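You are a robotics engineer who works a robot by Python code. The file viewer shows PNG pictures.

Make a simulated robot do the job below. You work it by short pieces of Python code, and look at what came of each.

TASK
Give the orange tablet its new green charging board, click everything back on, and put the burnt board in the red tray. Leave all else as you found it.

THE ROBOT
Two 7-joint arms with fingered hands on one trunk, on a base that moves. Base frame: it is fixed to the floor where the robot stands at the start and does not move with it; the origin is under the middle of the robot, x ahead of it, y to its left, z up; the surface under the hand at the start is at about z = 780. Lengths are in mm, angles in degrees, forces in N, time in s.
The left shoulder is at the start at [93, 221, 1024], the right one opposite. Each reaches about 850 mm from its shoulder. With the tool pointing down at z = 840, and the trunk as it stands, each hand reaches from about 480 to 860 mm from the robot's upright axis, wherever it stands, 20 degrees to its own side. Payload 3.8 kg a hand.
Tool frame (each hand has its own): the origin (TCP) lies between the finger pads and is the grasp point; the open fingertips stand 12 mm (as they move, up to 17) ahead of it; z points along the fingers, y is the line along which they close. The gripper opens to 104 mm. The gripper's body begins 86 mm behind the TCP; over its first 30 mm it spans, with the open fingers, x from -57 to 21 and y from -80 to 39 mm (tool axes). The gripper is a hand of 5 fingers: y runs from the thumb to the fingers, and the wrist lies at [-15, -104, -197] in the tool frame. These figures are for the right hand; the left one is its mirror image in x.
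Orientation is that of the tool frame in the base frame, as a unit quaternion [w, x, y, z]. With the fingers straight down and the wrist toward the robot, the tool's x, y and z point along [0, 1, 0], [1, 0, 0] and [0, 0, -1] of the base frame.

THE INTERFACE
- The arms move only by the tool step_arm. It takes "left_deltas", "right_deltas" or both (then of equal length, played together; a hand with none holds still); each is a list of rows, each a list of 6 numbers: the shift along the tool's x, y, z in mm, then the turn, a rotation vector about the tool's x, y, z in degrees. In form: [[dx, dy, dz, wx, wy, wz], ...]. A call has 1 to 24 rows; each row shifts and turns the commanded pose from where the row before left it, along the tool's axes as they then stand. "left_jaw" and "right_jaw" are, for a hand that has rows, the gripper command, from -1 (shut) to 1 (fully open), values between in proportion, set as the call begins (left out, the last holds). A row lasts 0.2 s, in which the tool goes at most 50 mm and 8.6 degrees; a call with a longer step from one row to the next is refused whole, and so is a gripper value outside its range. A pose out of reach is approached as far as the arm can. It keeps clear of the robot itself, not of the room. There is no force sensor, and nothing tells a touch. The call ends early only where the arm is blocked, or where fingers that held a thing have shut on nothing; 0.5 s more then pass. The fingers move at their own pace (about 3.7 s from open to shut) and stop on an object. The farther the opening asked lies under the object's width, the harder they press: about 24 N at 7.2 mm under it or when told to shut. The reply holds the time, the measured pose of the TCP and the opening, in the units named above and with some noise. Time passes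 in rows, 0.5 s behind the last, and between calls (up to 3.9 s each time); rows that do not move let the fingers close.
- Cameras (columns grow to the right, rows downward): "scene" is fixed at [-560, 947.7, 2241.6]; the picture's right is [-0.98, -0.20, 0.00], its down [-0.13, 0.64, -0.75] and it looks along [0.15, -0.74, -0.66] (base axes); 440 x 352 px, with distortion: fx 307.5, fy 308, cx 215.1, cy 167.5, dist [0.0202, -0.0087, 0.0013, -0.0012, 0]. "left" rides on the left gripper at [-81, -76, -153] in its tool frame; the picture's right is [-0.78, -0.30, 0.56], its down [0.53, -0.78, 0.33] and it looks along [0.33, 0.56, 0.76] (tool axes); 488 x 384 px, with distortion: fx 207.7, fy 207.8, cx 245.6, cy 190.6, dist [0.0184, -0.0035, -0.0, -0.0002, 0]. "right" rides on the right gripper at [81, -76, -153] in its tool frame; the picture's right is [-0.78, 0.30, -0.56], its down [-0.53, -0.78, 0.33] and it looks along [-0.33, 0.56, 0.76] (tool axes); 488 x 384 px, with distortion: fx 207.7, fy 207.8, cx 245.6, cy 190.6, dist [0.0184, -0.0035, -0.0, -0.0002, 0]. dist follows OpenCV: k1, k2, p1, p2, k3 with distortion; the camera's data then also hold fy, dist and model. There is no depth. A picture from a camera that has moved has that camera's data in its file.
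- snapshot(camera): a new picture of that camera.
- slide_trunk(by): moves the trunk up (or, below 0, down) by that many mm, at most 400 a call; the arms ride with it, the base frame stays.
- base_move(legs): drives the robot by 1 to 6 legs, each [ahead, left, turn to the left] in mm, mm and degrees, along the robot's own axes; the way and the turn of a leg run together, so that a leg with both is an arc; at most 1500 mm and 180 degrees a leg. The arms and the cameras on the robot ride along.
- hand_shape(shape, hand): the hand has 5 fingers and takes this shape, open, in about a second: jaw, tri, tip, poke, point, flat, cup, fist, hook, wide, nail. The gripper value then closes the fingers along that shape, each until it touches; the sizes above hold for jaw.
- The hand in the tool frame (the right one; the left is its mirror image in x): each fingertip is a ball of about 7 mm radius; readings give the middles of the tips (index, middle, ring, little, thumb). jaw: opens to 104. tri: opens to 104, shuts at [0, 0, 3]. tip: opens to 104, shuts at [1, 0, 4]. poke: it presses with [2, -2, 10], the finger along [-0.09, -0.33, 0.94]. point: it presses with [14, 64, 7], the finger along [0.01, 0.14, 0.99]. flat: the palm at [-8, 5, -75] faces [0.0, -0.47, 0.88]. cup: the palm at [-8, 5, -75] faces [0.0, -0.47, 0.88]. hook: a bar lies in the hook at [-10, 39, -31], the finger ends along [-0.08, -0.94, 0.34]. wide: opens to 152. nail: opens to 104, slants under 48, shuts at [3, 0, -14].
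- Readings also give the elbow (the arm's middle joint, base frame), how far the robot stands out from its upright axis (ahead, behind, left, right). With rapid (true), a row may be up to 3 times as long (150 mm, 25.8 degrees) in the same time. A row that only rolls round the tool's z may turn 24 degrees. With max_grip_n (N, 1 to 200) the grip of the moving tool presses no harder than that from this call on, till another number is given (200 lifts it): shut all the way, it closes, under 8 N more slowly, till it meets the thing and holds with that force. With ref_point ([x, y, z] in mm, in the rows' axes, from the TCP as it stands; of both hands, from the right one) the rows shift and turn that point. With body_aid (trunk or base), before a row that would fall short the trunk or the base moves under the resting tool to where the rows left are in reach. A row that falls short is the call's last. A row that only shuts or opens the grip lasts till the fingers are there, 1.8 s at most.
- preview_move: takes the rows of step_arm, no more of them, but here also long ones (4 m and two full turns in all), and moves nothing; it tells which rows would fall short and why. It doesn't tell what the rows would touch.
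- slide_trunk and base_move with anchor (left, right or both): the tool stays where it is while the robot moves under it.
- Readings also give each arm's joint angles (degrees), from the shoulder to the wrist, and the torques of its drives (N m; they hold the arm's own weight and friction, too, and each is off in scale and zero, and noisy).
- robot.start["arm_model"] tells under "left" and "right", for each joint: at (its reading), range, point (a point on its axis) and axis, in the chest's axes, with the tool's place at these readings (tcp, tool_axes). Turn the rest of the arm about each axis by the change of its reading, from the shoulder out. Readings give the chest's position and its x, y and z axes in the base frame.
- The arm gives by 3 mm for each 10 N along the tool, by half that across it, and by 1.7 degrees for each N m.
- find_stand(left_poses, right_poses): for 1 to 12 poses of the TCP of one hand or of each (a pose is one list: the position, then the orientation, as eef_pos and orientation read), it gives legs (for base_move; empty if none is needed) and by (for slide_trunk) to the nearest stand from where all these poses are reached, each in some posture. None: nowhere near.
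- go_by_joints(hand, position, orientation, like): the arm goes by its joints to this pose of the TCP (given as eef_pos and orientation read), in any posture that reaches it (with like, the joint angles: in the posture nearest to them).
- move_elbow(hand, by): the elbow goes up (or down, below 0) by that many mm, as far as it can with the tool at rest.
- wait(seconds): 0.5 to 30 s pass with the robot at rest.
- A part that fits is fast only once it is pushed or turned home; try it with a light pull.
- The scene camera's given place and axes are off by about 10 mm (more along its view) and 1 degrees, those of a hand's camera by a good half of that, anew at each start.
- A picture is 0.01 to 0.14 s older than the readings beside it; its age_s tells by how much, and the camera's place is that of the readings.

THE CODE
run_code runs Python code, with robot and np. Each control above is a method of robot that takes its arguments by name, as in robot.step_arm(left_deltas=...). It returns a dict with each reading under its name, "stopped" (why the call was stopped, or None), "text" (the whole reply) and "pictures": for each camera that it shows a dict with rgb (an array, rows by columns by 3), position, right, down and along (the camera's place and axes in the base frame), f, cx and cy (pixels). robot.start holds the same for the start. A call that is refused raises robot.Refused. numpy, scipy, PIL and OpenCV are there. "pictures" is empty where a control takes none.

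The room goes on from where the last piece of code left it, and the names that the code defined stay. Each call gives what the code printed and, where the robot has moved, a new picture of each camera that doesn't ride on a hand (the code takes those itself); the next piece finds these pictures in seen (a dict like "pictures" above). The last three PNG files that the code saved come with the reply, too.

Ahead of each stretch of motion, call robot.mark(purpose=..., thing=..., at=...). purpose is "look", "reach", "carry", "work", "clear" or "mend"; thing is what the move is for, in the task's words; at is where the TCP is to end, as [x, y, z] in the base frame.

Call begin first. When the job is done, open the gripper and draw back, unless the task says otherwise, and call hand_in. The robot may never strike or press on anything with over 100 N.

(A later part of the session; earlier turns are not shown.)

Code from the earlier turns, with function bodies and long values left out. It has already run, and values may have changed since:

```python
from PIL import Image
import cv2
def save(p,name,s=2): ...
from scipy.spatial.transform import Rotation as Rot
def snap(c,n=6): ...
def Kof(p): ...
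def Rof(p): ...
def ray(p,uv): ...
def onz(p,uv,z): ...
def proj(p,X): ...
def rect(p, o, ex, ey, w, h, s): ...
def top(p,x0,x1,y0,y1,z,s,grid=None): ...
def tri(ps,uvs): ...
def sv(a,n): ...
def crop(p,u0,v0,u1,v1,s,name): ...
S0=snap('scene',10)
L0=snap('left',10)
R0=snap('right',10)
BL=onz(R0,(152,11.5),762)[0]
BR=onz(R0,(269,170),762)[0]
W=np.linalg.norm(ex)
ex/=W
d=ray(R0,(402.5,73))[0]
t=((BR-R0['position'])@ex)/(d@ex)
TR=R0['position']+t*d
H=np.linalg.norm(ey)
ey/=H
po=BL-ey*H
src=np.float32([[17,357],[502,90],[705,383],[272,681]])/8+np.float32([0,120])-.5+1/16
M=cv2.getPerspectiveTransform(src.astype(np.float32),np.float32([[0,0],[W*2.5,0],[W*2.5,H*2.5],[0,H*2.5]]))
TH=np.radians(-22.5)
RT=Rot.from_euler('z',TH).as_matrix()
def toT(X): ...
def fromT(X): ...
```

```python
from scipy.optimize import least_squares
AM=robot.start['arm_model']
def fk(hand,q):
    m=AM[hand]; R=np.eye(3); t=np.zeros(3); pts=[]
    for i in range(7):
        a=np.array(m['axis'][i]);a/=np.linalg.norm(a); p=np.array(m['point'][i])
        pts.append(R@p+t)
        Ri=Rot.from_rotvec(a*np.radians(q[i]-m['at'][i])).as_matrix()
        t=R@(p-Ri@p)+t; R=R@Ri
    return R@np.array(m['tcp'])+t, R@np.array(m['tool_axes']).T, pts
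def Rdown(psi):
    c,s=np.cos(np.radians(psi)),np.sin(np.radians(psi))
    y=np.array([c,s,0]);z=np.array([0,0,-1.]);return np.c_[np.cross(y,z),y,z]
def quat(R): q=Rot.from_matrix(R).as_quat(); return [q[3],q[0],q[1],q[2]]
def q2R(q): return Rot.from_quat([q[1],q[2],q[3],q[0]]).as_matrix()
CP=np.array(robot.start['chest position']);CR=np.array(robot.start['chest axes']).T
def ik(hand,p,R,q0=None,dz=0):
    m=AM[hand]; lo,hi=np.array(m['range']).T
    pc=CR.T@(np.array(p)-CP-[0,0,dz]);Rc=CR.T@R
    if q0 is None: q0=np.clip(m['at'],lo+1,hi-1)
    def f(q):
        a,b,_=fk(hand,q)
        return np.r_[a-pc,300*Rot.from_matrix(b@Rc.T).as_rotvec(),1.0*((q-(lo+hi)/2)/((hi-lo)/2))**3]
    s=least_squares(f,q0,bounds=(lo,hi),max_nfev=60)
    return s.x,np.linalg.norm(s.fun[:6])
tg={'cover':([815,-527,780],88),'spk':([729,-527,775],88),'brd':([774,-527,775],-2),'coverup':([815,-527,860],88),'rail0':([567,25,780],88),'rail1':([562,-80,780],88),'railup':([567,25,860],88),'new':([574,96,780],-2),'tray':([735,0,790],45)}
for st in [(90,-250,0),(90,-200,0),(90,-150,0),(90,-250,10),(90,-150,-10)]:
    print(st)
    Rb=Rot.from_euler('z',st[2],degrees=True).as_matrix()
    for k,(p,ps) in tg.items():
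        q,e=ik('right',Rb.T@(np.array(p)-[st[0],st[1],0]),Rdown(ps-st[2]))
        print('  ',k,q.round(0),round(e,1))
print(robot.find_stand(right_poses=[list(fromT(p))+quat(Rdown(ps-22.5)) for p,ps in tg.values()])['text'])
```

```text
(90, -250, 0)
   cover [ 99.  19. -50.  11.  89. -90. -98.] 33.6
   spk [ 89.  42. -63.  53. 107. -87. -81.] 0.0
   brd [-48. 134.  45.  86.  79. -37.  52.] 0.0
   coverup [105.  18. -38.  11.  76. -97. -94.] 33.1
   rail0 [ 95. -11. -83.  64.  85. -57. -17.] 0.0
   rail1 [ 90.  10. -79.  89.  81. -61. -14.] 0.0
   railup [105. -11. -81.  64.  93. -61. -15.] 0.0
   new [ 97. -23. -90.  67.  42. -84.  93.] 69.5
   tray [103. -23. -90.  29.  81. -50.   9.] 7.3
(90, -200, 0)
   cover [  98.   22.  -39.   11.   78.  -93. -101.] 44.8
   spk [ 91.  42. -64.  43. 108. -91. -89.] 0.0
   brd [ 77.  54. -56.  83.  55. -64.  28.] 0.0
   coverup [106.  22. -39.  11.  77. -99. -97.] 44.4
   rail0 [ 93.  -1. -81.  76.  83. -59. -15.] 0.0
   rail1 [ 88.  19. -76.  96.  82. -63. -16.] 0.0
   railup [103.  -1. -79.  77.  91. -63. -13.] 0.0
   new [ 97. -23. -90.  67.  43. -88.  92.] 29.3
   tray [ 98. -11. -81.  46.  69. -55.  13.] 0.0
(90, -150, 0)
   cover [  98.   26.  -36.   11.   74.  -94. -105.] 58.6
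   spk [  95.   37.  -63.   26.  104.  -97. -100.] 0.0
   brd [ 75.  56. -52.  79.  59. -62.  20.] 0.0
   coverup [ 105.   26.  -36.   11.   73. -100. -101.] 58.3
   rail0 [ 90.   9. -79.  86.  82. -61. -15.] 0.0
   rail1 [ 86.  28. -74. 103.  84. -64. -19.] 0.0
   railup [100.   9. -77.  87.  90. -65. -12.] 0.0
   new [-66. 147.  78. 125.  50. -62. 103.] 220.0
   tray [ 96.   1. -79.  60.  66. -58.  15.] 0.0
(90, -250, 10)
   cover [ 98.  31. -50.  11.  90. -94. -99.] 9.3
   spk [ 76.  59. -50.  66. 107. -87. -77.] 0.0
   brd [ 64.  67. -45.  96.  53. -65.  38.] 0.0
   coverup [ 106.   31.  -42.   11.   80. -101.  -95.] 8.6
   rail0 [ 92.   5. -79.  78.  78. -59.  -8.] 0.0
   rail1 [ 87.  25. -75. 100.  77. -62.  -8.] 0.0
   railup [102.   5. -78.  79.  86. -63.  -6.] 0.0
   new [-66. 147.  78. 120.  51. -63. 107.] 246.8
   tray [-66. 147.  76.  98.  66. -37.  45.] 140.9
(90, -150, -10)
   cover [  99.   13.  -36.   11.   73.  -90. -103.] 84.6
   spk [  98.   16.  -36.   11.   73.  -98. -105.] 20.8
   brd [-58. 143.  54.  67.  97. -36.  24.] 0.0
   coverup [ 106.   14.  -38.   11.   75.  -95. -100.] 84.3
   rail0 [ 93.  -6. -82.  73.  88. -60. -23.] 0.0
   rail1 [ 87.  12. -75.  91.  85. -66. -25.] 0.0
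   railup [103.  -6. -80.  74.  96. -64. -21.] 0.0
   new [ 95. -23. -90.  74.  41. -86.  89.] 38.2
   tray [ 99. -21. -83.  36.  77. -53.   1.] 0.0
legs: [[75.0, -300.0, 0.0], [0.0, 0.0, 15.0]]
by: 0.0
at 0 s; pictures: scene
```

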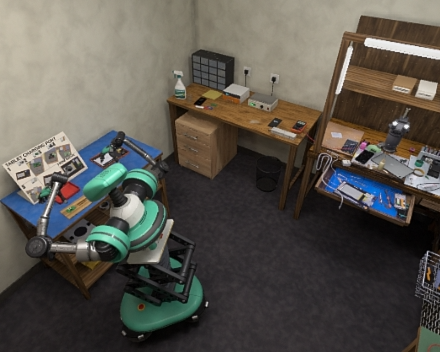

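```python
print('base wheels',onz(L0,[(720/2,743/2),(947/2,682/2)],130), onz(L0,[(830/2,712/2)],200))
print('base S',onz(S0,np.array([(372,1000),(585,952),(620,912),(400,975)])/3,130))
q0=np.array([80,40,-55,80,70,-65,0.])
for st in [(150,-200,0),(150,-200,10),(150,-200,20),(160,-170,10),(160,-230,22.5),(170,-150,0)]:
    print(st)
    Rb=Rot.from_euler('z',st[2],degrees=True).as_matrix()
    for k,(p,ps) in tg.items():
        q,e=ik('right',Rb.T@(np.array(p)-[st[0],st[1],0]),Rdown(ps-st[2]),q0)
        el=CP+CR@fk('right',q)[2][3]
        print('  ',k,q.round(0),round(e,1),el.round(0))
import inspect
print([a for a in dir(robot) if not a.startswith('_')])
```

```text
base wheels [[ 215.79  190.63  130.  ]
 [ 220.8  -174.18  130.  ]] [[233.84  -9.55 200.  ]]
base S [[ 175.35  281.14  130.  ]
 [-246.35   93.94  130.  ]
 [-302.69   -8.57  130.  ]
 [ 137.21  221.56  130.  ]]
(150, -200, 0)
   cover [ 97.  27. -57.  17.  97. -96. -99.] 0.1 [ 362. -334.  994.]
   spk [ 84.  58. -63.  70. 112. -85. -80.] 0.0 [ 262. -454.  966.]
   brd [ 63.  62. -43. 100.  52. -67.  33.] 0.0 [ 220. -469.  931.]
   coverup [ 105.   29.  -64.   20.  103. -101.  -93.] 0.0 [ 361. -340. 1030.]
   rail0 [ 92.   2. -83.  90.  76. -59.  -2.] 0.0 [ 377. -204.  950.]
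   rail1 [ 87.  22. -79. 109.  76. -62.  -5.] 0.0 [ 359. -305.  933.]
   railup [103.   2. -81.  90.  86. -62.  -0.] 0.0 [ 386. -203. 1008.]
   new [ 95. -23. -90.  76.  41. -95.  98.] 28.8 [345. -80. 971.]
   tray [ 97.  -2. -83.  69.  61. -60.  29.] 0.0 [ 380. -181.  975.]
(150, -200, 10)
   cover [ 88.  55. -61.  46. 110. -91. -89.] 0.0 [ 277. -445.  977.]
   spk [ 64.  75. -45.  79. 116. -84. -80.] 0.0 [ 179. -497.  973.]
   brd [ 30.  80. -16. 107.  59. -60.  38.] 0.0 [ 134. -507.  975.]
   coverup [101.  56. -69.  46. 114. -97. -85.] 0.0 [ 279. -448. 1015.]
   rail0 [ 89.  16. -80. 101.  71. -61.   4.] 0.0 [ 369. -275.  939.]
   rail1 [ 84.  37. -75. 119.  74. -62.   1.] 0.0 [ 328. -372.  933.]
   railup [100.  16. -78. 101.  81. -64.   7.] 0.0 [ 381. -274.  997.]
   new [107. -18. -97.  77.  56. -94. 108.] 0.0 [ 361. -102. 1018.]
   tray [ 94.  14. -79.  83.  56. -64.  35.] 0.0 [ 377. -265.  963.]
(150, -200, 20)
   cover [ 72.  73. -49.  56. 115. -90. -89.] 0.0 [ 191. -494.  979.]
   spk [ 80.  96. -74.  84. 132. -75. -88.] 0.0 [  97. -514. 1032.]
   brd [-13.  61.  39. 113.  53. -71.  26.] 0.0 [  50. -484.  902.]
   coverup [ 94.  75. -64.  56. 117. -96. -84.] 0.0 [ 193. -497. 1013.]
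   rail0 [ 86.  31. -76. 111.  68. -62.  10.] 0.0 [ 344. -345.  936.]
   rail1 [ 79.  52. -70. 128.  72. -61.   5.] 0.0 [ 277. -433.  939.]
   railup [ 99.  31. -76. 112.  79. -65.  13.] 0.0 [ 357. -345.  992.]
   new [ 113.   -6. -103.   88.   63.  -94.  117.] 0.0 [ 380. -163. 1047.]
   tray [ 92.  31. -77.  95.  54. -67.  41.] 0.0 [ 351. -345.  960.]
(160, -170, 10)
   cover [ 88.  57. -62.  43. 111. -93. -93.] 0.0 [ 269. -452.  980.]
   spk [ 60.  77. -42.  77. 117. -85. -84.] 0.0 [ 167. -501.  978.]
   brd [  4.  82.  10. 107.  62. -56.  34.] 0.0 [ 114. -511.  985.]
   coverup [102.  58. -71.  44. 115. -99. -88.] 0.0 [ 270. -455. 1017.]
   rail0 [ 88.  22. -79. 108.  70. -62.   6.] 0.0 [ 360. -304.  936.]
   rail1 [ 82.  43. -74. 125.  74. -62.  -0.] 0.0 [ 309. -398.  934.]
   railup [100.  22. -77. 109.  81. -65.   8.] 0.0 [ 373. -303.  994.]
   new [ 110.  -13. -100.   87.   60.  -94.  113.] 0.0 [ 371. -126. 1035.]
   tray [ 93.  21. -79.  91.  55. -65.  37.] 0.0 [ 369. -297.  959.]
(160, -230, 22.5)
   cover [ 51.  78. -30.  67. 116. -86. -83.] 0.0 [ 156. -504.  977.]
   spk [ 89. 101. -83.  92. 131. -72. -85.] 0.0 [  69. -513. 1036.]
   brd [-16.  56.  42. 118.  49. -74.  29.] 0.0 [  33. -475.  890.]
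   coverup [ 72.  81. -42.  67. 116. -93. -78.] 0.0 [ 160. -506. 1004.]
   rail0 [ 87.  28. -77. 110.  66. -62.  14.] 0.0 [ 349. -334.  937.]
   rail1 [ 81.  49. -72. 128.  68. -62.  11.] 0.0 [ 287. -424.  938.]
   railup [ 99.  28. -77. 110.  77. -66.  16.] 0.0 [ 362. -334.  995.]
   new [ 112.   -9. -102.   83.   63.  -95.  117.] 0.0 [ 377. -149. 1042.]
   tray [ 92.  30. -78.  95.  53. -68.  44.] 0.0 [ 354. -340.  962.]
(170, -150, 0)
   cover [  98.   32.  -57.   15.   97.  -99. -104.] 0.1 [ 354. -353.  997.]
   spk [ 83.  63. -63.  68. 115. -88. -86.] 0.0 [ 241. -469.  972.]
   brd [ 52.  68. -32. 101.  57. -64.  27.] 0.0 [ 186. -485.  936.]
   coverup [ 106.   34.  -65.   18.  104. -104.  -98.] 0.1 [ 351. -360. 1032.]
   rail0 [ 89.  12. -82. 103.  74. -61.   1.] 0.0 [ 372. -255.  940.]
   rail1 [ 85.  33. -77. 120.  77. -63.  -5.] 0.0 [ 337. -354.  931.]
   railup [101.  12. -79. 104.  85. -64.   3.] 0.0 [ 384. -253.  999.]
   new [106. -21. -97.  84.  55. -94. 108.] 0.0 [ 355.  -88. 1017.]
   tray [ 94.   9. -81.  84.  58. -63.  32.] 0.0 [ 380. -240.  964.]
['Refused', 'start']
at 0 s; pictures: none, as the robot has not moved
```

```python
robot.mark(purpose='reach',thing='orange tablet',at=[386,-742,951])
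r=robot.base_move(legs=[[70,-235,-10.5]])
print(r['text'])
L1=snap('left',8);R1=snap('right',8)
save(L1,'left.png');save(R1,'right.png')
```

```text
time: 2.1
left_eef_pos: [537.9, -344.5, 1012.2]
left_orientation: [-0.001, 0.768, 0.64, 0.0]
left_finger_gap: 103.8
left_shape: jaw
left_fingertips: [[-5.6, 58.1, 3.5], [11.6, 58.4, 3.5], [28.2, 59.4, 0.0], [43.0, 57.3, -18.8], [-0.4, -59.3, 2.0]]
left_joint angles: [107.4, 16.8, -58.3, 106.3, 58.7, -115.1, 72.4]
left_joint torques: [14.49, -0.64, 7.54, -0.16, -0.68, 0.19, -0.1]
left_elbow: [473.0, -31.4, 1042.0]
right_eef_pos: [362.2, -745.3, 951.0]
right_orientation: [-0.002, 0.768, 0.64, 0.001]
right_finger_gap: 103.7
right_shape: jaw
right_fingertips: [[6.2, 58.1, 2.7], [-11.3, 59.4, 4.3], [-27.9, 59.1, -0.6], [-43.0, 57.0, -18.4], [-0.2, -58.9, 1.8]]
right_joint angles: [5.8, 60.2, 55.7, 126.1, 76.1, -103.9, 10.7]
right_joint torques: [4.54, 8.97, 4.51, 0.92, 0.01, 0.57, -0.02]
right_elbow: [41.9, -729.5, 896.4]
trunk travel left (down, up): [-118.0, 338.0]
robot x, y, heading: [45.8, -237.5, -10.4]
stands out: [578.0, 380.0, 362.0, 553.0]
chest position: [100.8, -248.4, 1035.3]
chest axes: [[0.9401, -0.1727, -0.2939], [0.181, 0.9835, 0.0012], [0.2889, -0.0543, 0.9558]]
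at 2 s; pictures: scene, left.png, right.png
```

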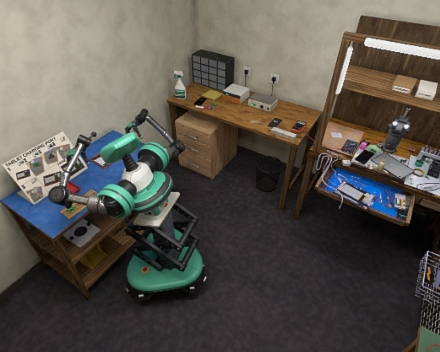

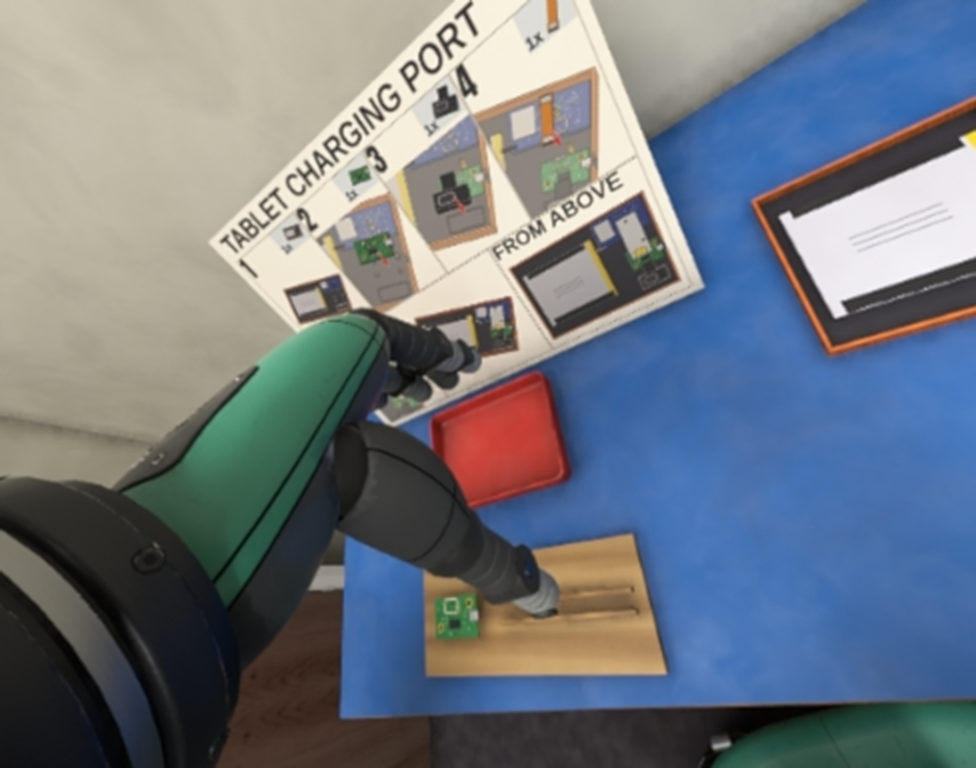

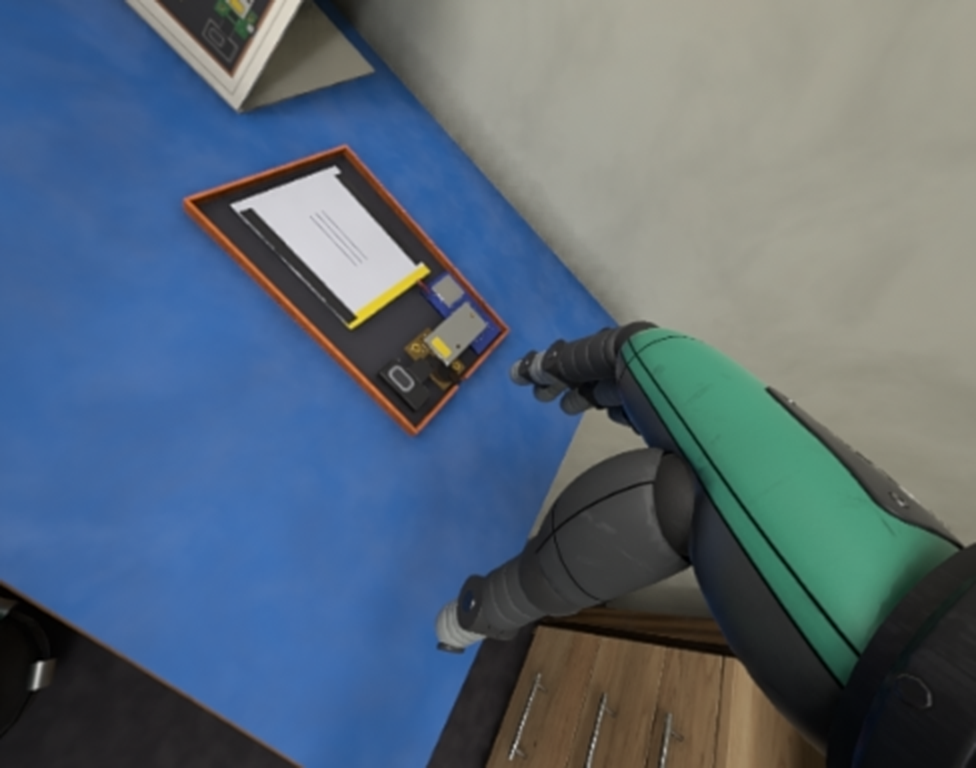

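```python
ST=r
def topT(p,x0,x1,y0,y1,z,s,grid=None):
    im=rect(p,fromT([x1,y1,z]),fromT([0,-1,0]),fromT([-1,0,0]),y1-y0,x1-x0,s).copy()
    if grid:
        for x in np.arange(np.ceil(x0/grid)*grid,x1,grid):
            v=int(round((x1-x)*s)); cv2.line(im,(0,v),(12,v),(0,255,255),1); cv2.putText(im,'%d'%x,(14,v+4),0,.4,(0,255,255),1)
        for y in np.arange(np.ceil(y0/grid)*grid,y1,grid):
            u=int(round((y1-y)*s)); cv2.line(im,(u,0),(u,12),(0,255,255),1); cv2.putText(im,'%d'%y,(u-14,24),0,.4,(0,255,255),1)
        for x in np.arange(np.ceil(x0/grid)*grid,x1,grid):
            for y in np.arange(np.ceil(y0/grid)*grid,y1,grid):
                cv2.circle(im,(int(round((y1-y)*s)),int(round((x1-x)*s))),1,(0,255,255),-1)
    return im
crop(R1,180,120,270,225,10,'a.png')
sv(topT(R1,680,890,-590,-420,772,5,20),'b.png')
sv(rect(L1,po-10*ex-10*ey,ex,ey,W+20,H+20,3),'c.png')
X,e=tri([R0,R1,L1],[(521/2,429/2),(183/2,200/2),(829/2,351/2)]);print(toT(X),e)
X,e=tri([R0,R1],[(658/2,620/2),(415/2,433/2)]);print(toT(X),e)
X,e=tri([R1,L1],[(346/2,145/2),(752/2,201/2)]);print(toT(X),e)
X,e=tri([R0,R1,L1],[(538/2,340/2),(238/2,112/2),(704/2,288/2)]);print(toT(X),e)
```

```text
[ 707.8  -295.26  776.31] [11.318924075878979, 3.1871104662611773, 11.556462083095548]
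[ 681.11 -542.78  793.03] [1.514367587017549, 1.514367587017537]
[ 893.47 -298.38  760.03] [0.21059795181535315, 0.21059795181546181]
[ 814.21 -239.04  770.38] [10.925395431648292, 3.0820598513193698, 11.503126426624842]
at 2 s; pictures: a.png, b.png, c.png
```

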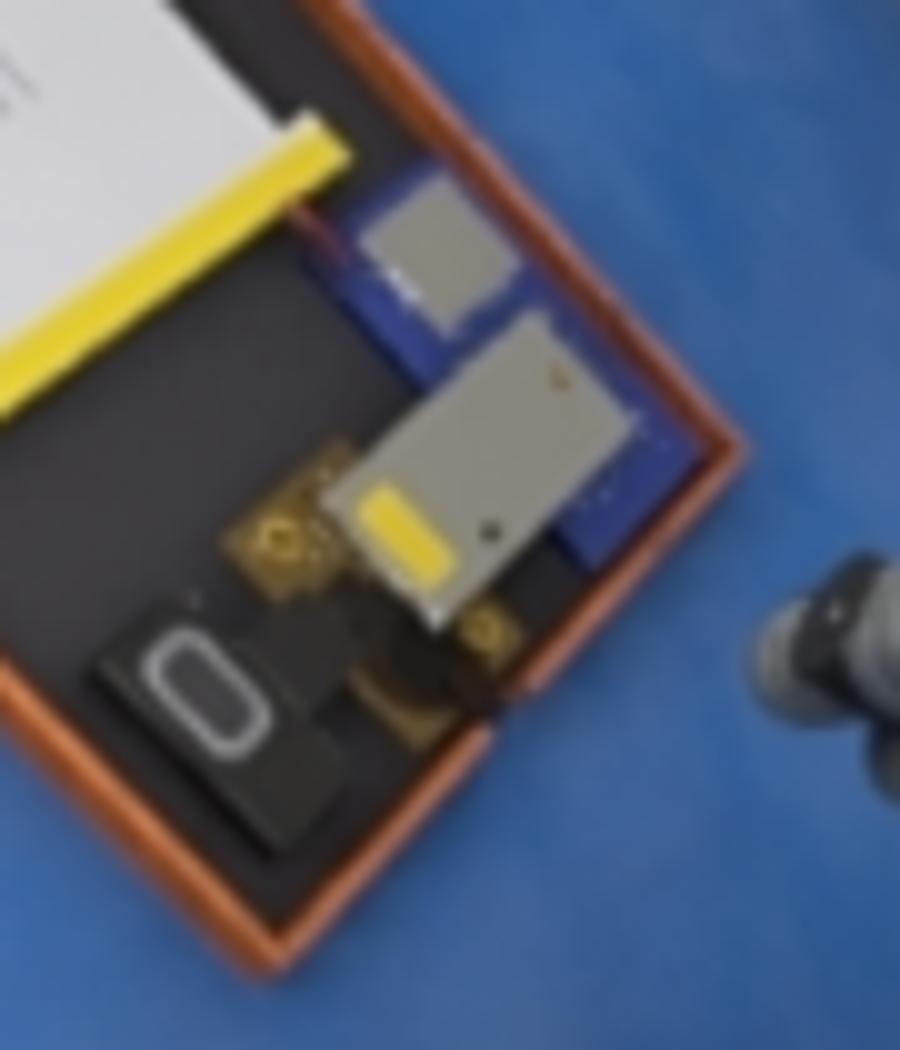

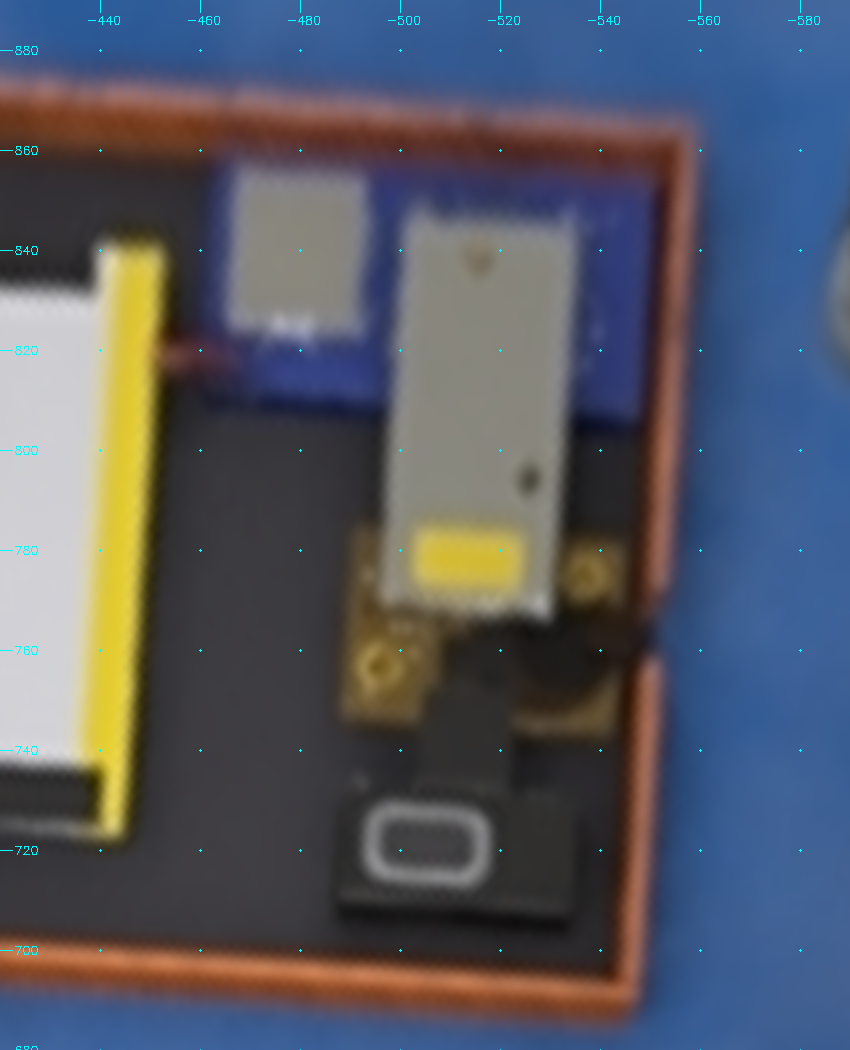

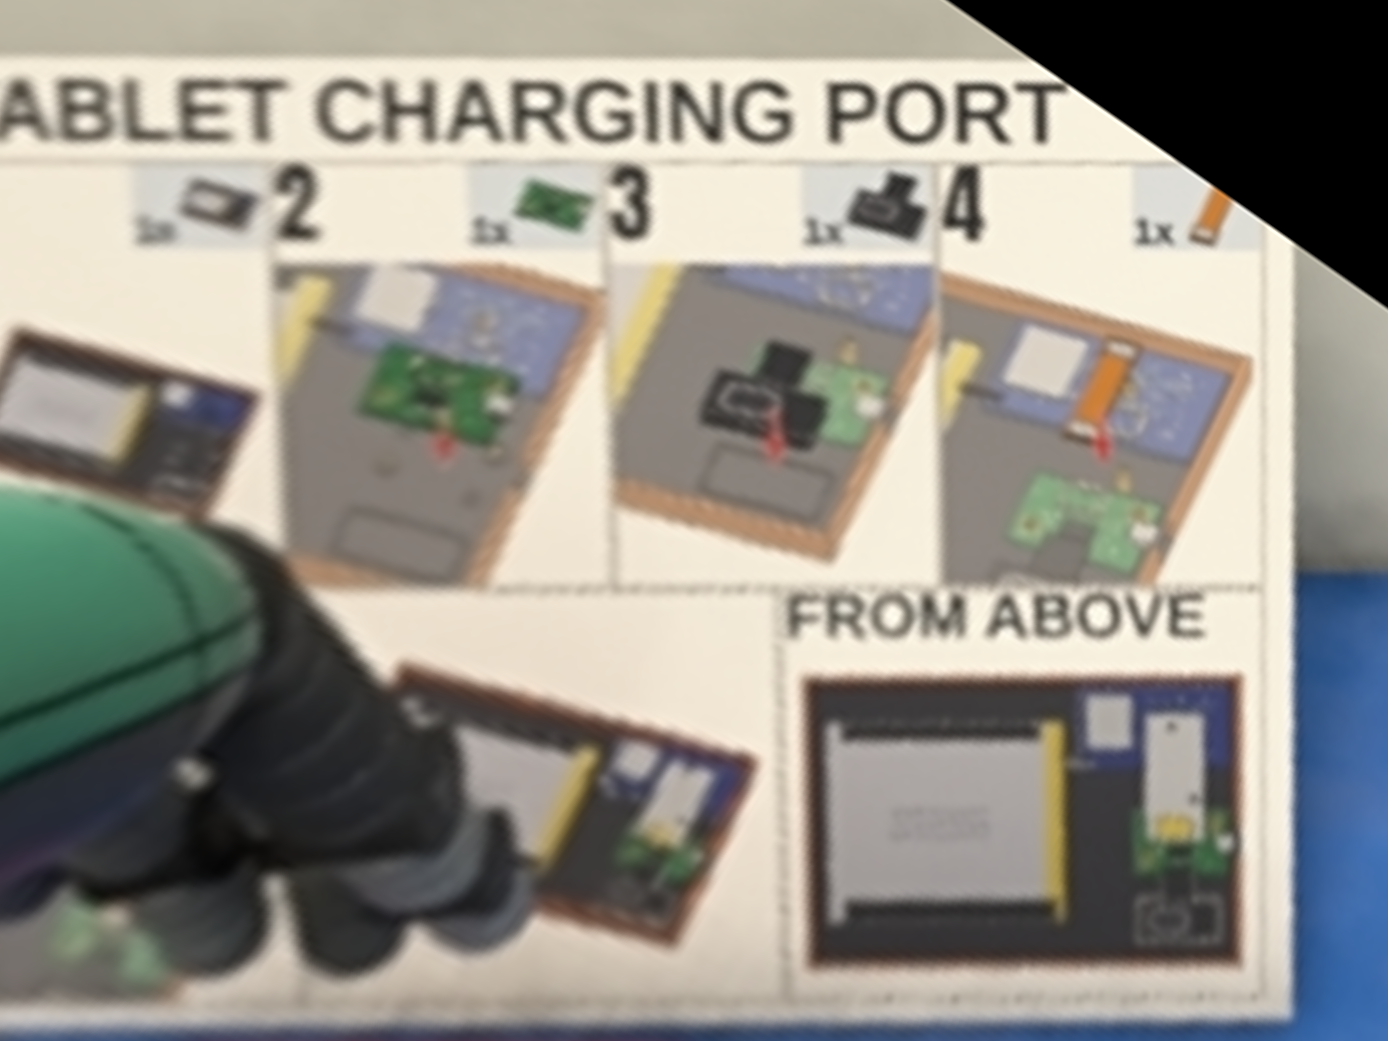

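```python
def snap(c,n=8):
    acc=0;pos=[];Rs=[]
    for i in range(n):
        p=robot.snapshot(camera=c)['pictures'][c]
        acc=acc+p['rgb'].astype(np.float32);pos.append(p['position']);Rs.append(Rof(p))
    p=dict(p); p['rgbf']=acc/n; p['rgb']=np.clip(acc/n+.5,0,255).astype(np.uint8)
    p['position']=np.mean(pos,0);p['psd']=np.std(pos,0)
    U,_,Vt=np.linalg.svd(np.mean(Rs,0));p['right'],p['down'],p['along']=U@Vt
    p['st']={k:v for k,v in ST.items() if k not in('pictures','text')};p['cam']=c
    return p
CMD={h:[np.array(ST[h+'_eef_pos'],float),Rdown(-10.4)] for h in('left','right')}
LOG=[]
def RdT(psi): return RT@Rdown(psi)
def psiT(R): y=toT(R[:,1]); return np.degrees(np.arctan2(y[1],y[0]))
def rows_to(p0,R0,wps,step,ang=8):
    rows=[];p,R=p0.copy(),R0.copy()
    for w in wps:
        p1,R1=w[0],w[1]; s=w[2] if len(w)>2 else step
        rv=Rot.from_matrix(R.T@R1).as_rotvec()
        n=max(1,int(np.ceil(max(np.linalg.norm(p1-p)/s,np.degrees(np.linalg.norm(rv))/ang)-1e-6)))
        dp=(p1-p)/n; dR=Rot.from_rotvec(rv/n).as_matrix()
        for i in range(n):
            rows.append([float(v) for v in np.r_[R.T@dp,np.degrees(rv/n)]]); p=p+dp; R=R@dR
    return rows,p,R
def show(h='right'):
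    R=q2R(ST[h+'_orientation'])
    print('t',ST['time'],h,'T pos',toT(ST[h+'_eef_pos']),'cmd',toT(CMD[h][0]),'psi %.2f'%psiT(R),'rot err',np.degrees(Rot.from_matrix(CMD[h][1].T@R).as_rotvec()),'gap',ST[h+'_finger_gap'],'stopped',ST['stopped'])
    print('   tips',ST[h+'_fingertips'],'\n   q',ST[h+'_joint angles'],'tau',ST[h+'_joint torques'])
def go(wps,h='right',step=35,gap=None,jaw=None,force=None,hold=0,quiet=False,ang=8):
    global ST
    W=[(fromT(w[0]),RdT(w[1]) if np.isscalar(w[1]) else w[1])+tuple(w[2:]) for w in wps]
    rows,p,R=rows_to(*CMD[h],W,step,ang)
    rows+=[[0.]*6]*hold
    kw={}
    if gap is not None: jaw=gap/52-1
    if jaw is not None: kw[h+'_jaw']=float(jaw)
    if force is not None: kw['max_grip_n']=force
    for i in range(0,len(rows),24):
        ST=robot.step_arm(**{h+'_deltas':rows[i:i+24]},**kw); kw={}
        if ST['stopped']: print('STOPPED',ST['text']); break
    CMD[h]=[p,R] if not ST['stopped'] else [np.array(ST[h+'_eef_pos'],float),q2R(ST[h+'_orientation'])]
    LOG.append((h,CMD[h][0].copy(),CMD[h][1].copy(),{k:v for k,v in ST.items() if k not in('pictures',)}))
    if not quiet: show(h)
def prev(wps,h='right',step=35):
    W=[(fromT(w[0]),RdT(w[1]) if np.isscalar(w[1]) else w[1]) for w in wps]
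    rows,p,R=rows_to(*CMD[h],W,1000,200)
    print(robot.preview_move(**{h+'_deltas':rows})['text'])
R1=snap('right');L1=snap('left');print(R1['psd'])
prev([([720,-520,890],50),([800,-515,830],87),([807,-515,780],87),([807,-515,860],87),([560,-70,860],87),([560,-70,780],87),([560,40,780],87)])
robot.mark(purpose='reach',thing='cover plate',at=list(fromT([807,-515,785])))
ST=robot.hand_shape(shape='nail',hand='right');show()
R1n=snap('right')
go([([720,-520,890],50)],gap=70)
R2=snap('right');save(R1n,'a.png');save(R2,'b.png')
```

```text
[0. 0. 0.]
right hand would fall short: row 5, 6, 7 (row 5: the arm would meet the other arm; short by 23.0 mm and 0.0 degrees; another posture of the arm reaches the last pose; with body_aid the robot looks for a place from which the rows are in reach)
right fingertips at the last pose, as now bent (base frame): [[552.0, -120.0, 778.0], [568.0, -127.0, 777.0], [583.0, -134.0, 781.0], [596.0, -142.0, 800.0], [507.0, -228.0, 779.0]]
t 3.0 right T pos [ 618.32 -548.1   950.9 ] cmd [ 619.84 -549.96  951.  ] psi 12.11 rot err [-0.07  0.09 -0.01] gap 103.3 stopped None
   tips [[0.9, 58.0, 2.9], [-8.1, -4.0, -46.5], [-24.8, -6.3, -53.6], [-36.8, -10.2, -56.0], [-0.2, -58.9, 1.8]] 
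   q [5.8, 60.2, 55.7, 126.1, 76.1, -103.9, 10.8] tau [4.18, 8.72, 4.27, 1.01, -0.05, 0.61, 0.0]
t 4.5 right T pos [ 717.79 -515.45  892.  ] cmd [ 720. -520.  890.] psi 49.83 rot err [0.18 0.29 0.17] gap 70.6 stopped None
   tips [[-0.3, 41.5, 3.1], [-9.2, -3.9, -46.9], [-24.3, -7.1, -54.7], [-35.3, -8.5, -62.0], [-0.4, -43.4, 1.6]] 
   q [18.0, 79.6, 18.1, 98.9, 101.2, -78.5, -30.3] tau [6.97, 9.76, 6.92, 1.18, 0.26, 0.42, 0.02]
at 5 s; pictures: scene, a.png, b.png
```

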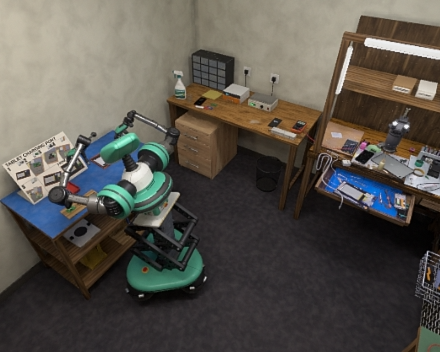

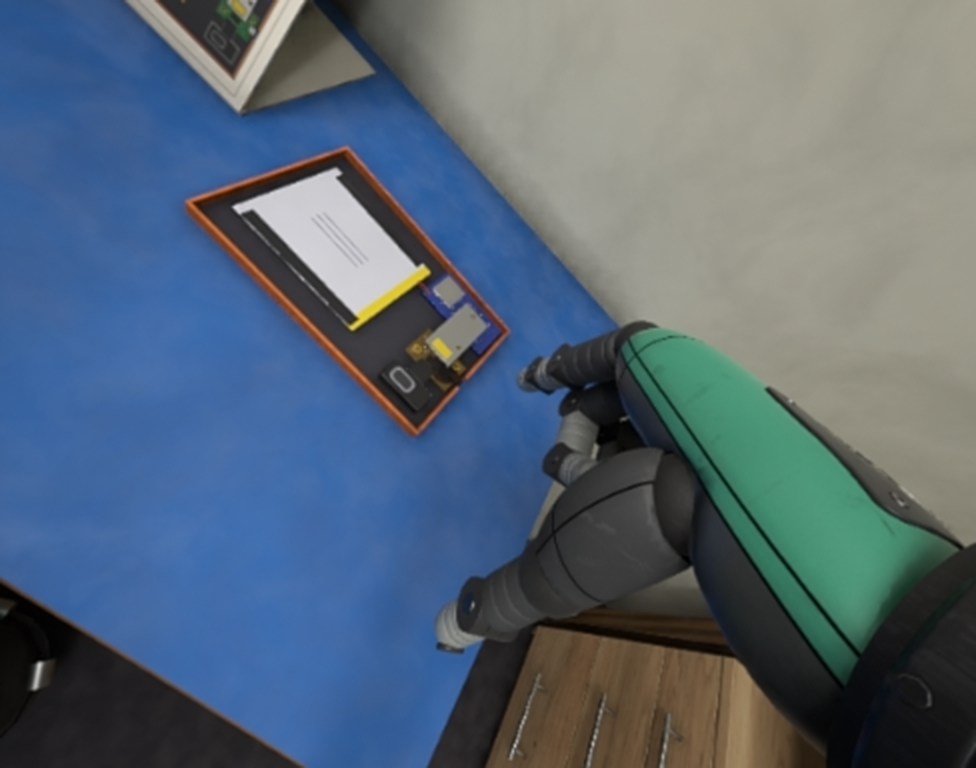

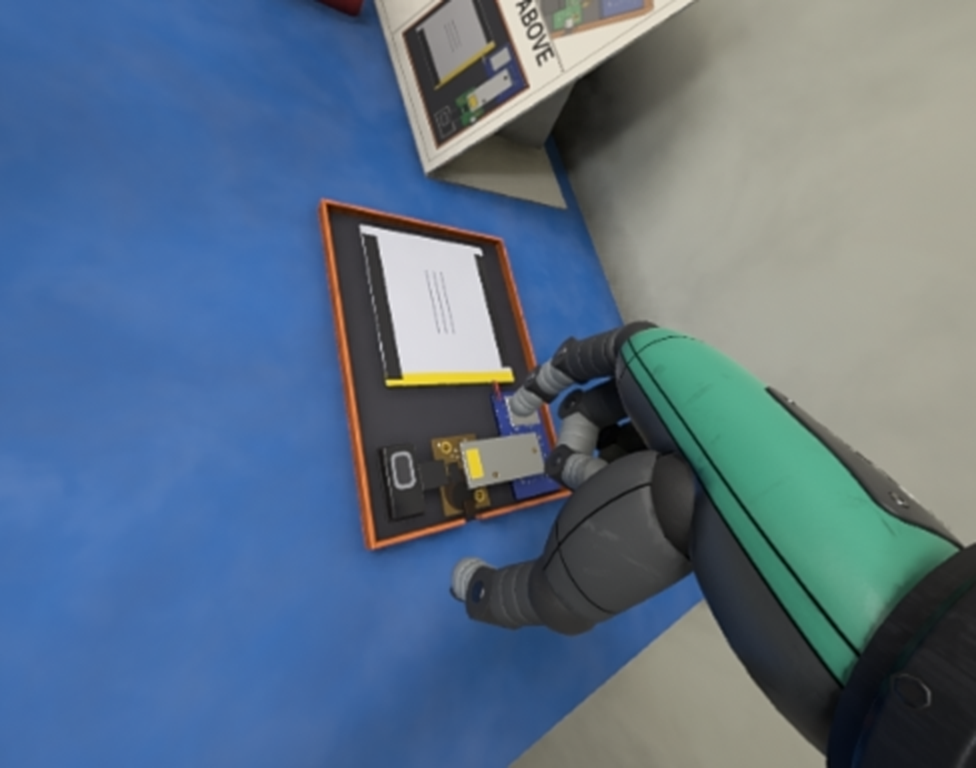

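```python
def fkw(st,h='right'):
    a,b,_=fk(h,st[h+'_joint angles']);C=np.array(st['chest axes']).T
    return np.array(st['chest position'])+C@a,C@b
def line(st): print(st['time'],toT(st['right_eef_pos']),st['right_orientation'],'fk',toT(fkw(st)[0]),'L',toT(st['left_eef_pos']),st['robot x, y, heading'],st['chest position'],st['chest axes'][0])
line(R1['st']);line(R1n['st']);line(ST)
for i in range(3):
    ST=robot.wait(seconds=0.5);line(ST)
    p=robot.snapshot(camera='right')['pictures']['right'];print('    cam',toT(p['position']),p['along'].tolist())
R2b=snap('right')
g=lambda p:cv2.cvtColor(p['rgbf'],cv2.COLOR_RGB2GRAY)
print(cv2.phaseCorrelate(g(R2)[90:200,150:260].copy(),g(R2b)[90:200,150:260].copy()))
print(toT(R2['position']),R2['along'].tolist())
```

```text
2.1 [ 619.84 -549.96  951.  ] [-0.002, 0.768, 0.64, 0.001] fk [ 619.32 -548.93  951.34] L [ 628.79 -112.43 1012.2 ] [45.8, -237.5, -10.4] [100.8, -248.4, 1035.3] [0.9401, -0.1727, -0.2939]
3.0 [ 618.32 -548.1   950.9 ] [0.0, 0.768, 0.64, 0.001] fk [ 617.74 -547.88  952.68] L [ 627.34 -110.76 1013.1 ] [45.7, -237.0, -10.4] [99.5, -246.9, 1036.0] [0.9402, -0.1726, -0.2935]
4.5 [ 717.79 -515.45  892.  ] [-0.003, 0.52, 0.854, 0.0] fk [ 716.23 -516.99  893.37] L [ 627.38 -110.85 1013.1 ] [45.7, -237.0, -10.4] [99.5, -246.8, 1036.0] [0.9402, -0.1727, -0.2935]
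5.0 [ 718.24 -515.48  891.5 ] [-0.003, 0.521, 0.854, 0.001] fk [ 716.95 -517.12  892.89] L [ 627.38 -110.85 1013.1 ] [45.7, -237.0, -10.4] [99.5, -246.9, 1036.0] [0.9402, -0.1726, -0.2935]
    cam [ 604.99 -522.99 1045.5 ] [0.6455, -0.0392, -0.7627]
5.5 [ 717.71 -516.56  891.5 ] [-0.003, 0.521, 0.854, 0.001] fk [ 716.74 -517.21  892.12] L [ 627.34 -110.76 1013.  ] [45.7, -237.0, -10.4] [99.5, -246.9, 1036.0] [0.9402, -0.1726, -0.2936]
    cam [ 604.99 -522.99 1045.5 ] [0.6456, -0.039, -0.7627]
6.1 [ 717.71 -516.56  891.6 ] [-0.003, 0.521, 0.854, 0.001] fk [ 716.96 -517.16  892.84] L [ 627.38 -110.85 1013.1 ] [45.7, -237.0, -10.4] [99.5, -246.9, 1036.0] [0.9402, -0.1726, -0.2936]
    cam [ 604.99 -522.99 1045.5 ] [0.6456, -0.0389, -0.7626]
((-0.44533567972572285, 0.23016848900868325), 1.0317102132903204)
[ 604.83 -523.38 1046.7 ] [0.6418472113690754, -0.037577353156291404, -0.7659112871524411]
at 6 s; pictures: scene
```

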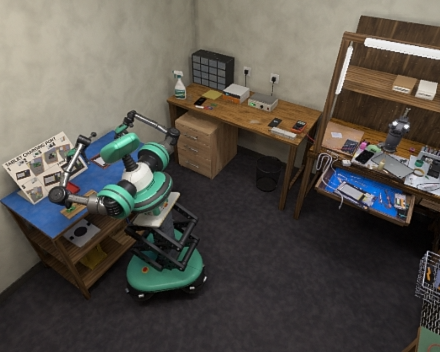

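```python
CMD['right'][0]=CMD['right'][0]+fromT([-1.8,2.6,0.7])
CMD['left'][0]=np.array(ST['left_eef_pos'],float)
def go2(lw,rw,n,**kw):
    global ST
    d={}
    for h,w in(('left',lw),('right',rw)):
        p1,R1_=fromT(w[0]),(RdT(w[1]) if np.isscalar(w[1]) else w[1])
        rows,p,R=rows_to(*CMD[h],[(p1,R1_)],np.linalg.norm(p1-CMD[h][0])/n,8.5)
        assert len(rows)==n
        d[h+'_deltas']=rows;CMD[h]=[p,R]
    ST=robot.step_arm(**d,**kw);show('left');show('right')
prev([([640,250,850],-75)],'left')
robot.mark(purpose='reach',thing='cover plate',at=list(fromT([800,-514,830])))
go2(([640,250,850],-75),([800,-514,830],87),12,right_jaw=50/52-1)
R3=snap('right');L3=snap('left');save(R3,'a.png');save(L3,'b.png');crop(R3,150,150,330,320,6,'c.png')
```

```text
every row is in reach
left fingertips at the last pose, as now bent (base frame): [[673.0, -71.0, 848.0], [690.0, -74.0, 847.0], [706.0, -78.0, 851.0], [722.0, -77.0, 870.0], [694.0, 44.0, 849.0]]
t 9.0 left T pos [639.41 250.24 850.8 ] cmd [640. 250. 850.] psi -75.30 rot err [-0.24 -0.21  0.3 ] gap 103.8 stopped None
   tips [[-5.6, 58.1, 3.5], [11.6, 58.4, 3.5], [28.2, 59.4, 0.0], [43.0, 57.3, -18.8], [-0.4, -59.3, 2.0]] 
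   q [86.1, 53.7, -50.2, 66.1, 106.2, -97.1, -74.4] tau [13.93, 3.09, 7.1, 2.73, 0.64, 0.36, -0.02]
t 9.0 right T pos [ 799.6  -514.36  829.9 ] cmd [ 800. -514.  830.] psi 86.85 rot err [0.03 0.11 0.15] gap 50.3 stopped None
   tips [[-0.1, 32.2, -12.1], [-9.2, -3.9, -46.9], [-25.1, -7.3, -55.3], [-36.6, -7.9, -62.6], [1.5, -32.9, -13.5]] 
   q [-48.3, 123.4, 43.1, 52.1, 154.5, -79.7, -94.8] tau [13.08, 3.7, 4.68, -3.17, 0.51, 0.01, 0.06]
at 9 s; pictures: scene, a.png, b.png, c.png
```

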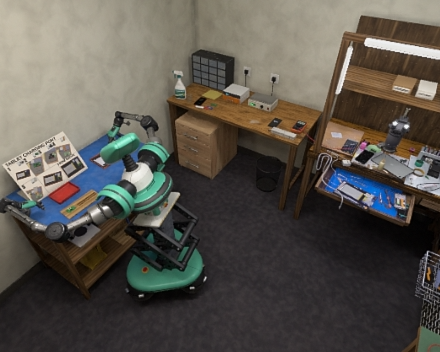

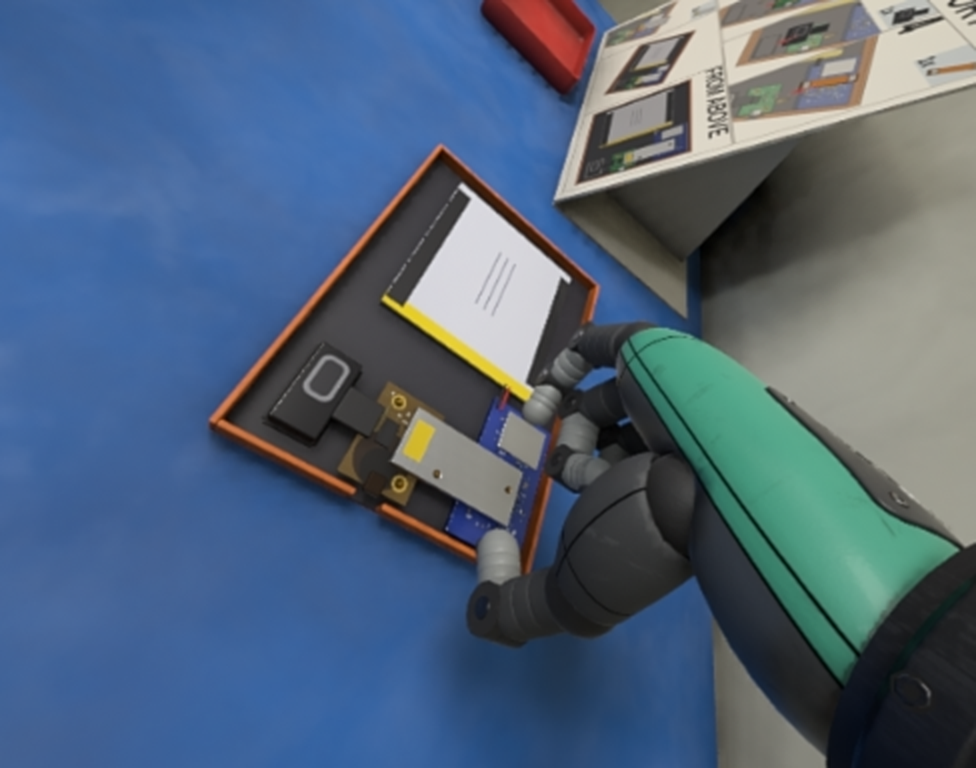

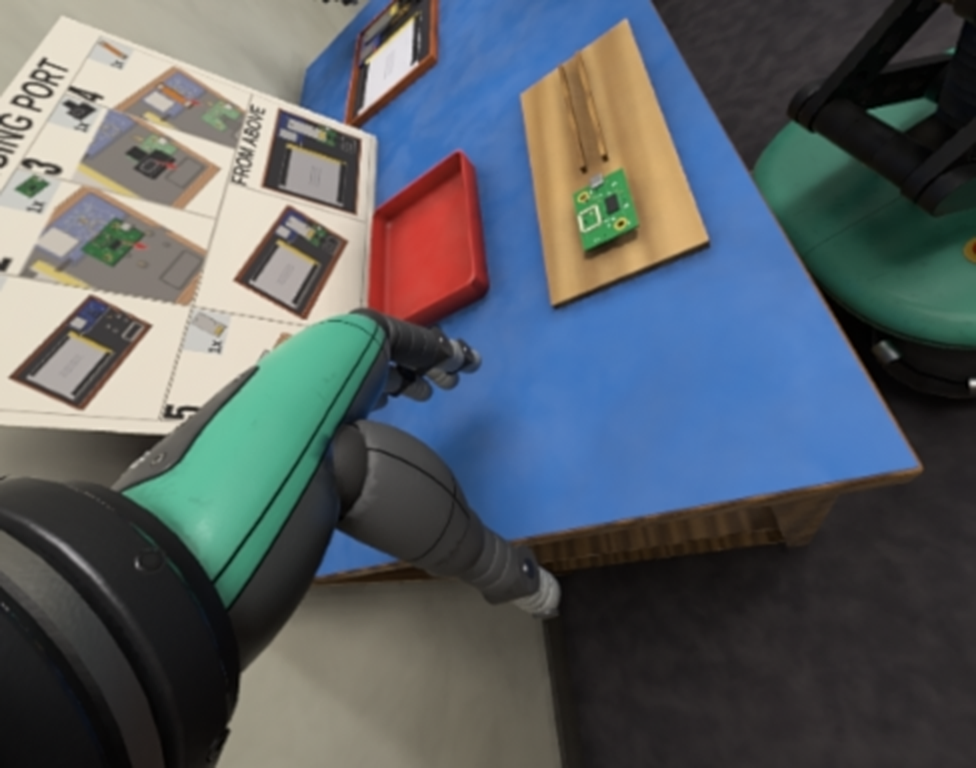

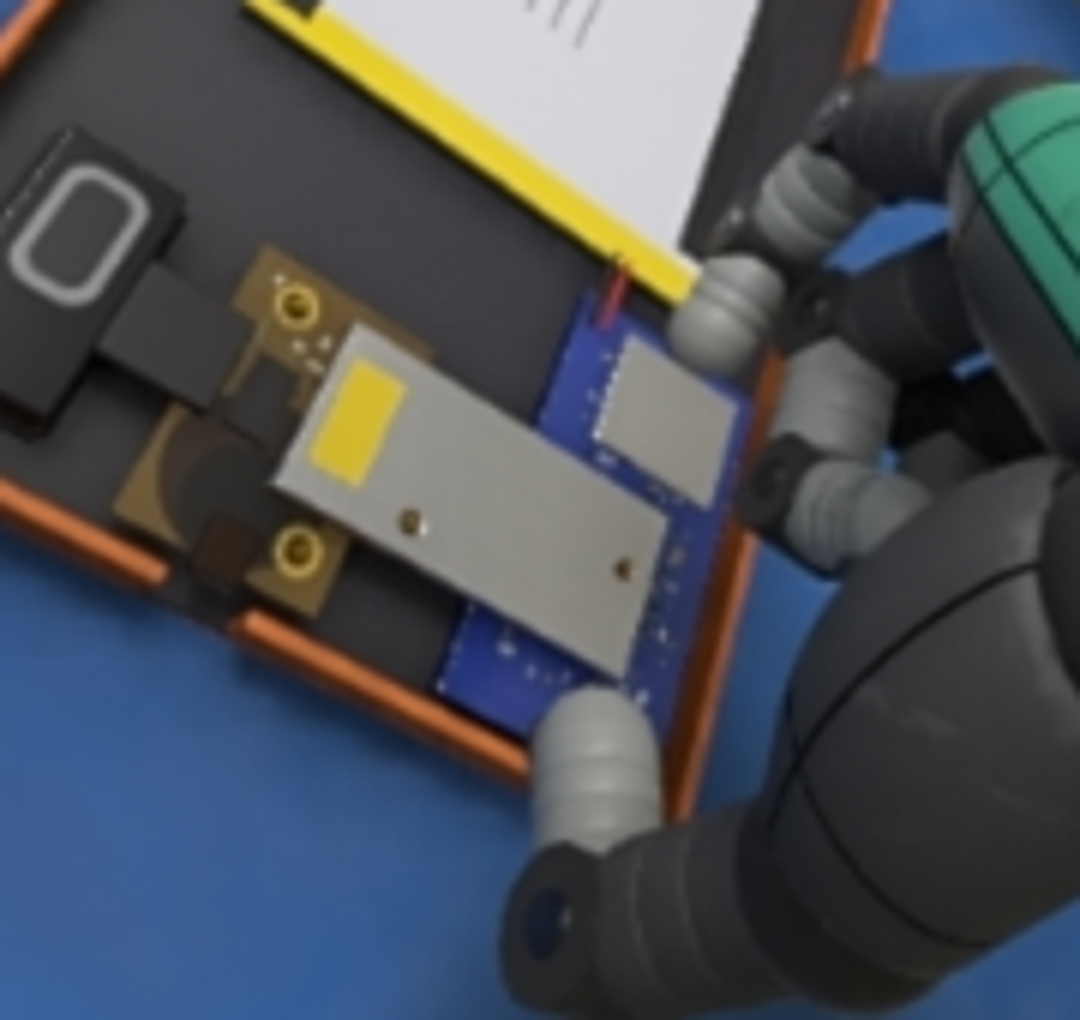

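```python
def toolpose(p):
    h=p['cam'];return np.array(p['st'][h+'_eef_pos'],float),q2R(p['st'][h+'_orientation'])
for p in [R1,R1n,R2,R2b,R3,L1,L3]:
    t,R=toolpose(p);print(R.T@(p['position']-t),np.degrees(Rot.from_matrix(R.T@Rof(p).T).as_rotvec()))
def cropg(p,u0,v0,u1,v1,s,name=None,pts=None,g=10):
    im=cv2.resize(p['rgb'][v0:v1,u0:u1],None,fx=s,fy=s,interpolation=cv2.INTER_CUBIC)
    if g:
        for u in range((u0//g+1)*g,u1,g):
            x=int((u-u0+.5)*s);cv2.line(im,(x,0),(x,8),(0,255,255),1);cv2.putText(im,str(u),(x-12,20),0,.4,(0,255,255),1)
        for v in range((v0//g+1)*g,v1,g):
            y=int((v-v0+.5)*s);cv2.line(im,(0,y),(8,y),(0,255,255),1);cv2.putText(im,str(v),(10,y+4),0,.4,(0,255,255),1)
    if pts is not None:
        for q in pts:
            c=(int(round(((q[0]-u0+.5)*s-.5)*16)),int(round(((q[1]-v0+.5)*s-.5)*16)))
            cv2.circle(im,c,int((q[2]*s if len(q)>2 else 2)*16),(255,0,0),1,cv2.LINE_AA,4)
    if name: sv(im,name)
    return im
def tipspx(p):
    t,R=toolpose(p);T=np.array(p['st'][p['cam']+'_fingertips'])@R.T+t
    return np.c_[proj(p,T),7*p['f']/((T-p['position'])@p['along'])]
cropg(R3,220,170,320,320,7,'a.png',tipspx(R3));print(tipspx(R3))
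cropg(R2b,210,170,310,320,7,'b.png',tipspx(R2b));print(tipspx(R2b))
cropg(R1,205,165,320,335,6,'c.png',tipspx(R1));print(tipspx(R1))
```

```text
[  83.34  -78.68 -152.72] [-38.82  38.38 143.63]
[  80.66  -75.75 -154.37] [-38.64  38.29 143.61]
[  81.99  -79.42 -154.03] [-38.42  38.44 143.58]
[  82.8   -77.99 -153.28] [-38.72  38.59 143.5 ]
[  82.64  -78.33 -154.3 ] [-38.61  38.41 143.53]
[ -79.63  -76.29 -153.69] [ -38.79  -38.54 -143.51]
[ -81.73  -76.86 -151.33] [ -38.74  -38.64 -143.71]
[[264.33 196.53   7.37]
 [290.89 227.15   9.45]
 [313.93 239.5    9.64]
 [332.91 246.15   9.77]
 [242.93 262.2    9.11]]
[[257.7  194.42   6.82]
 [291.57 227.71   9.51]
 [313.39 239.48   9.68]
 [331.91 246.87   9.85]
 [230.68 278.3    8.82]]
[[258.2  177.58   6.61]
 [269.66 186.12   6.38]
 [283.53 192.93   6.33]
 [305.1  196.64   6.61]
 [224.64 297.68   9.28]]
at 9 s; pictures: a.png, b.png, c.png
```

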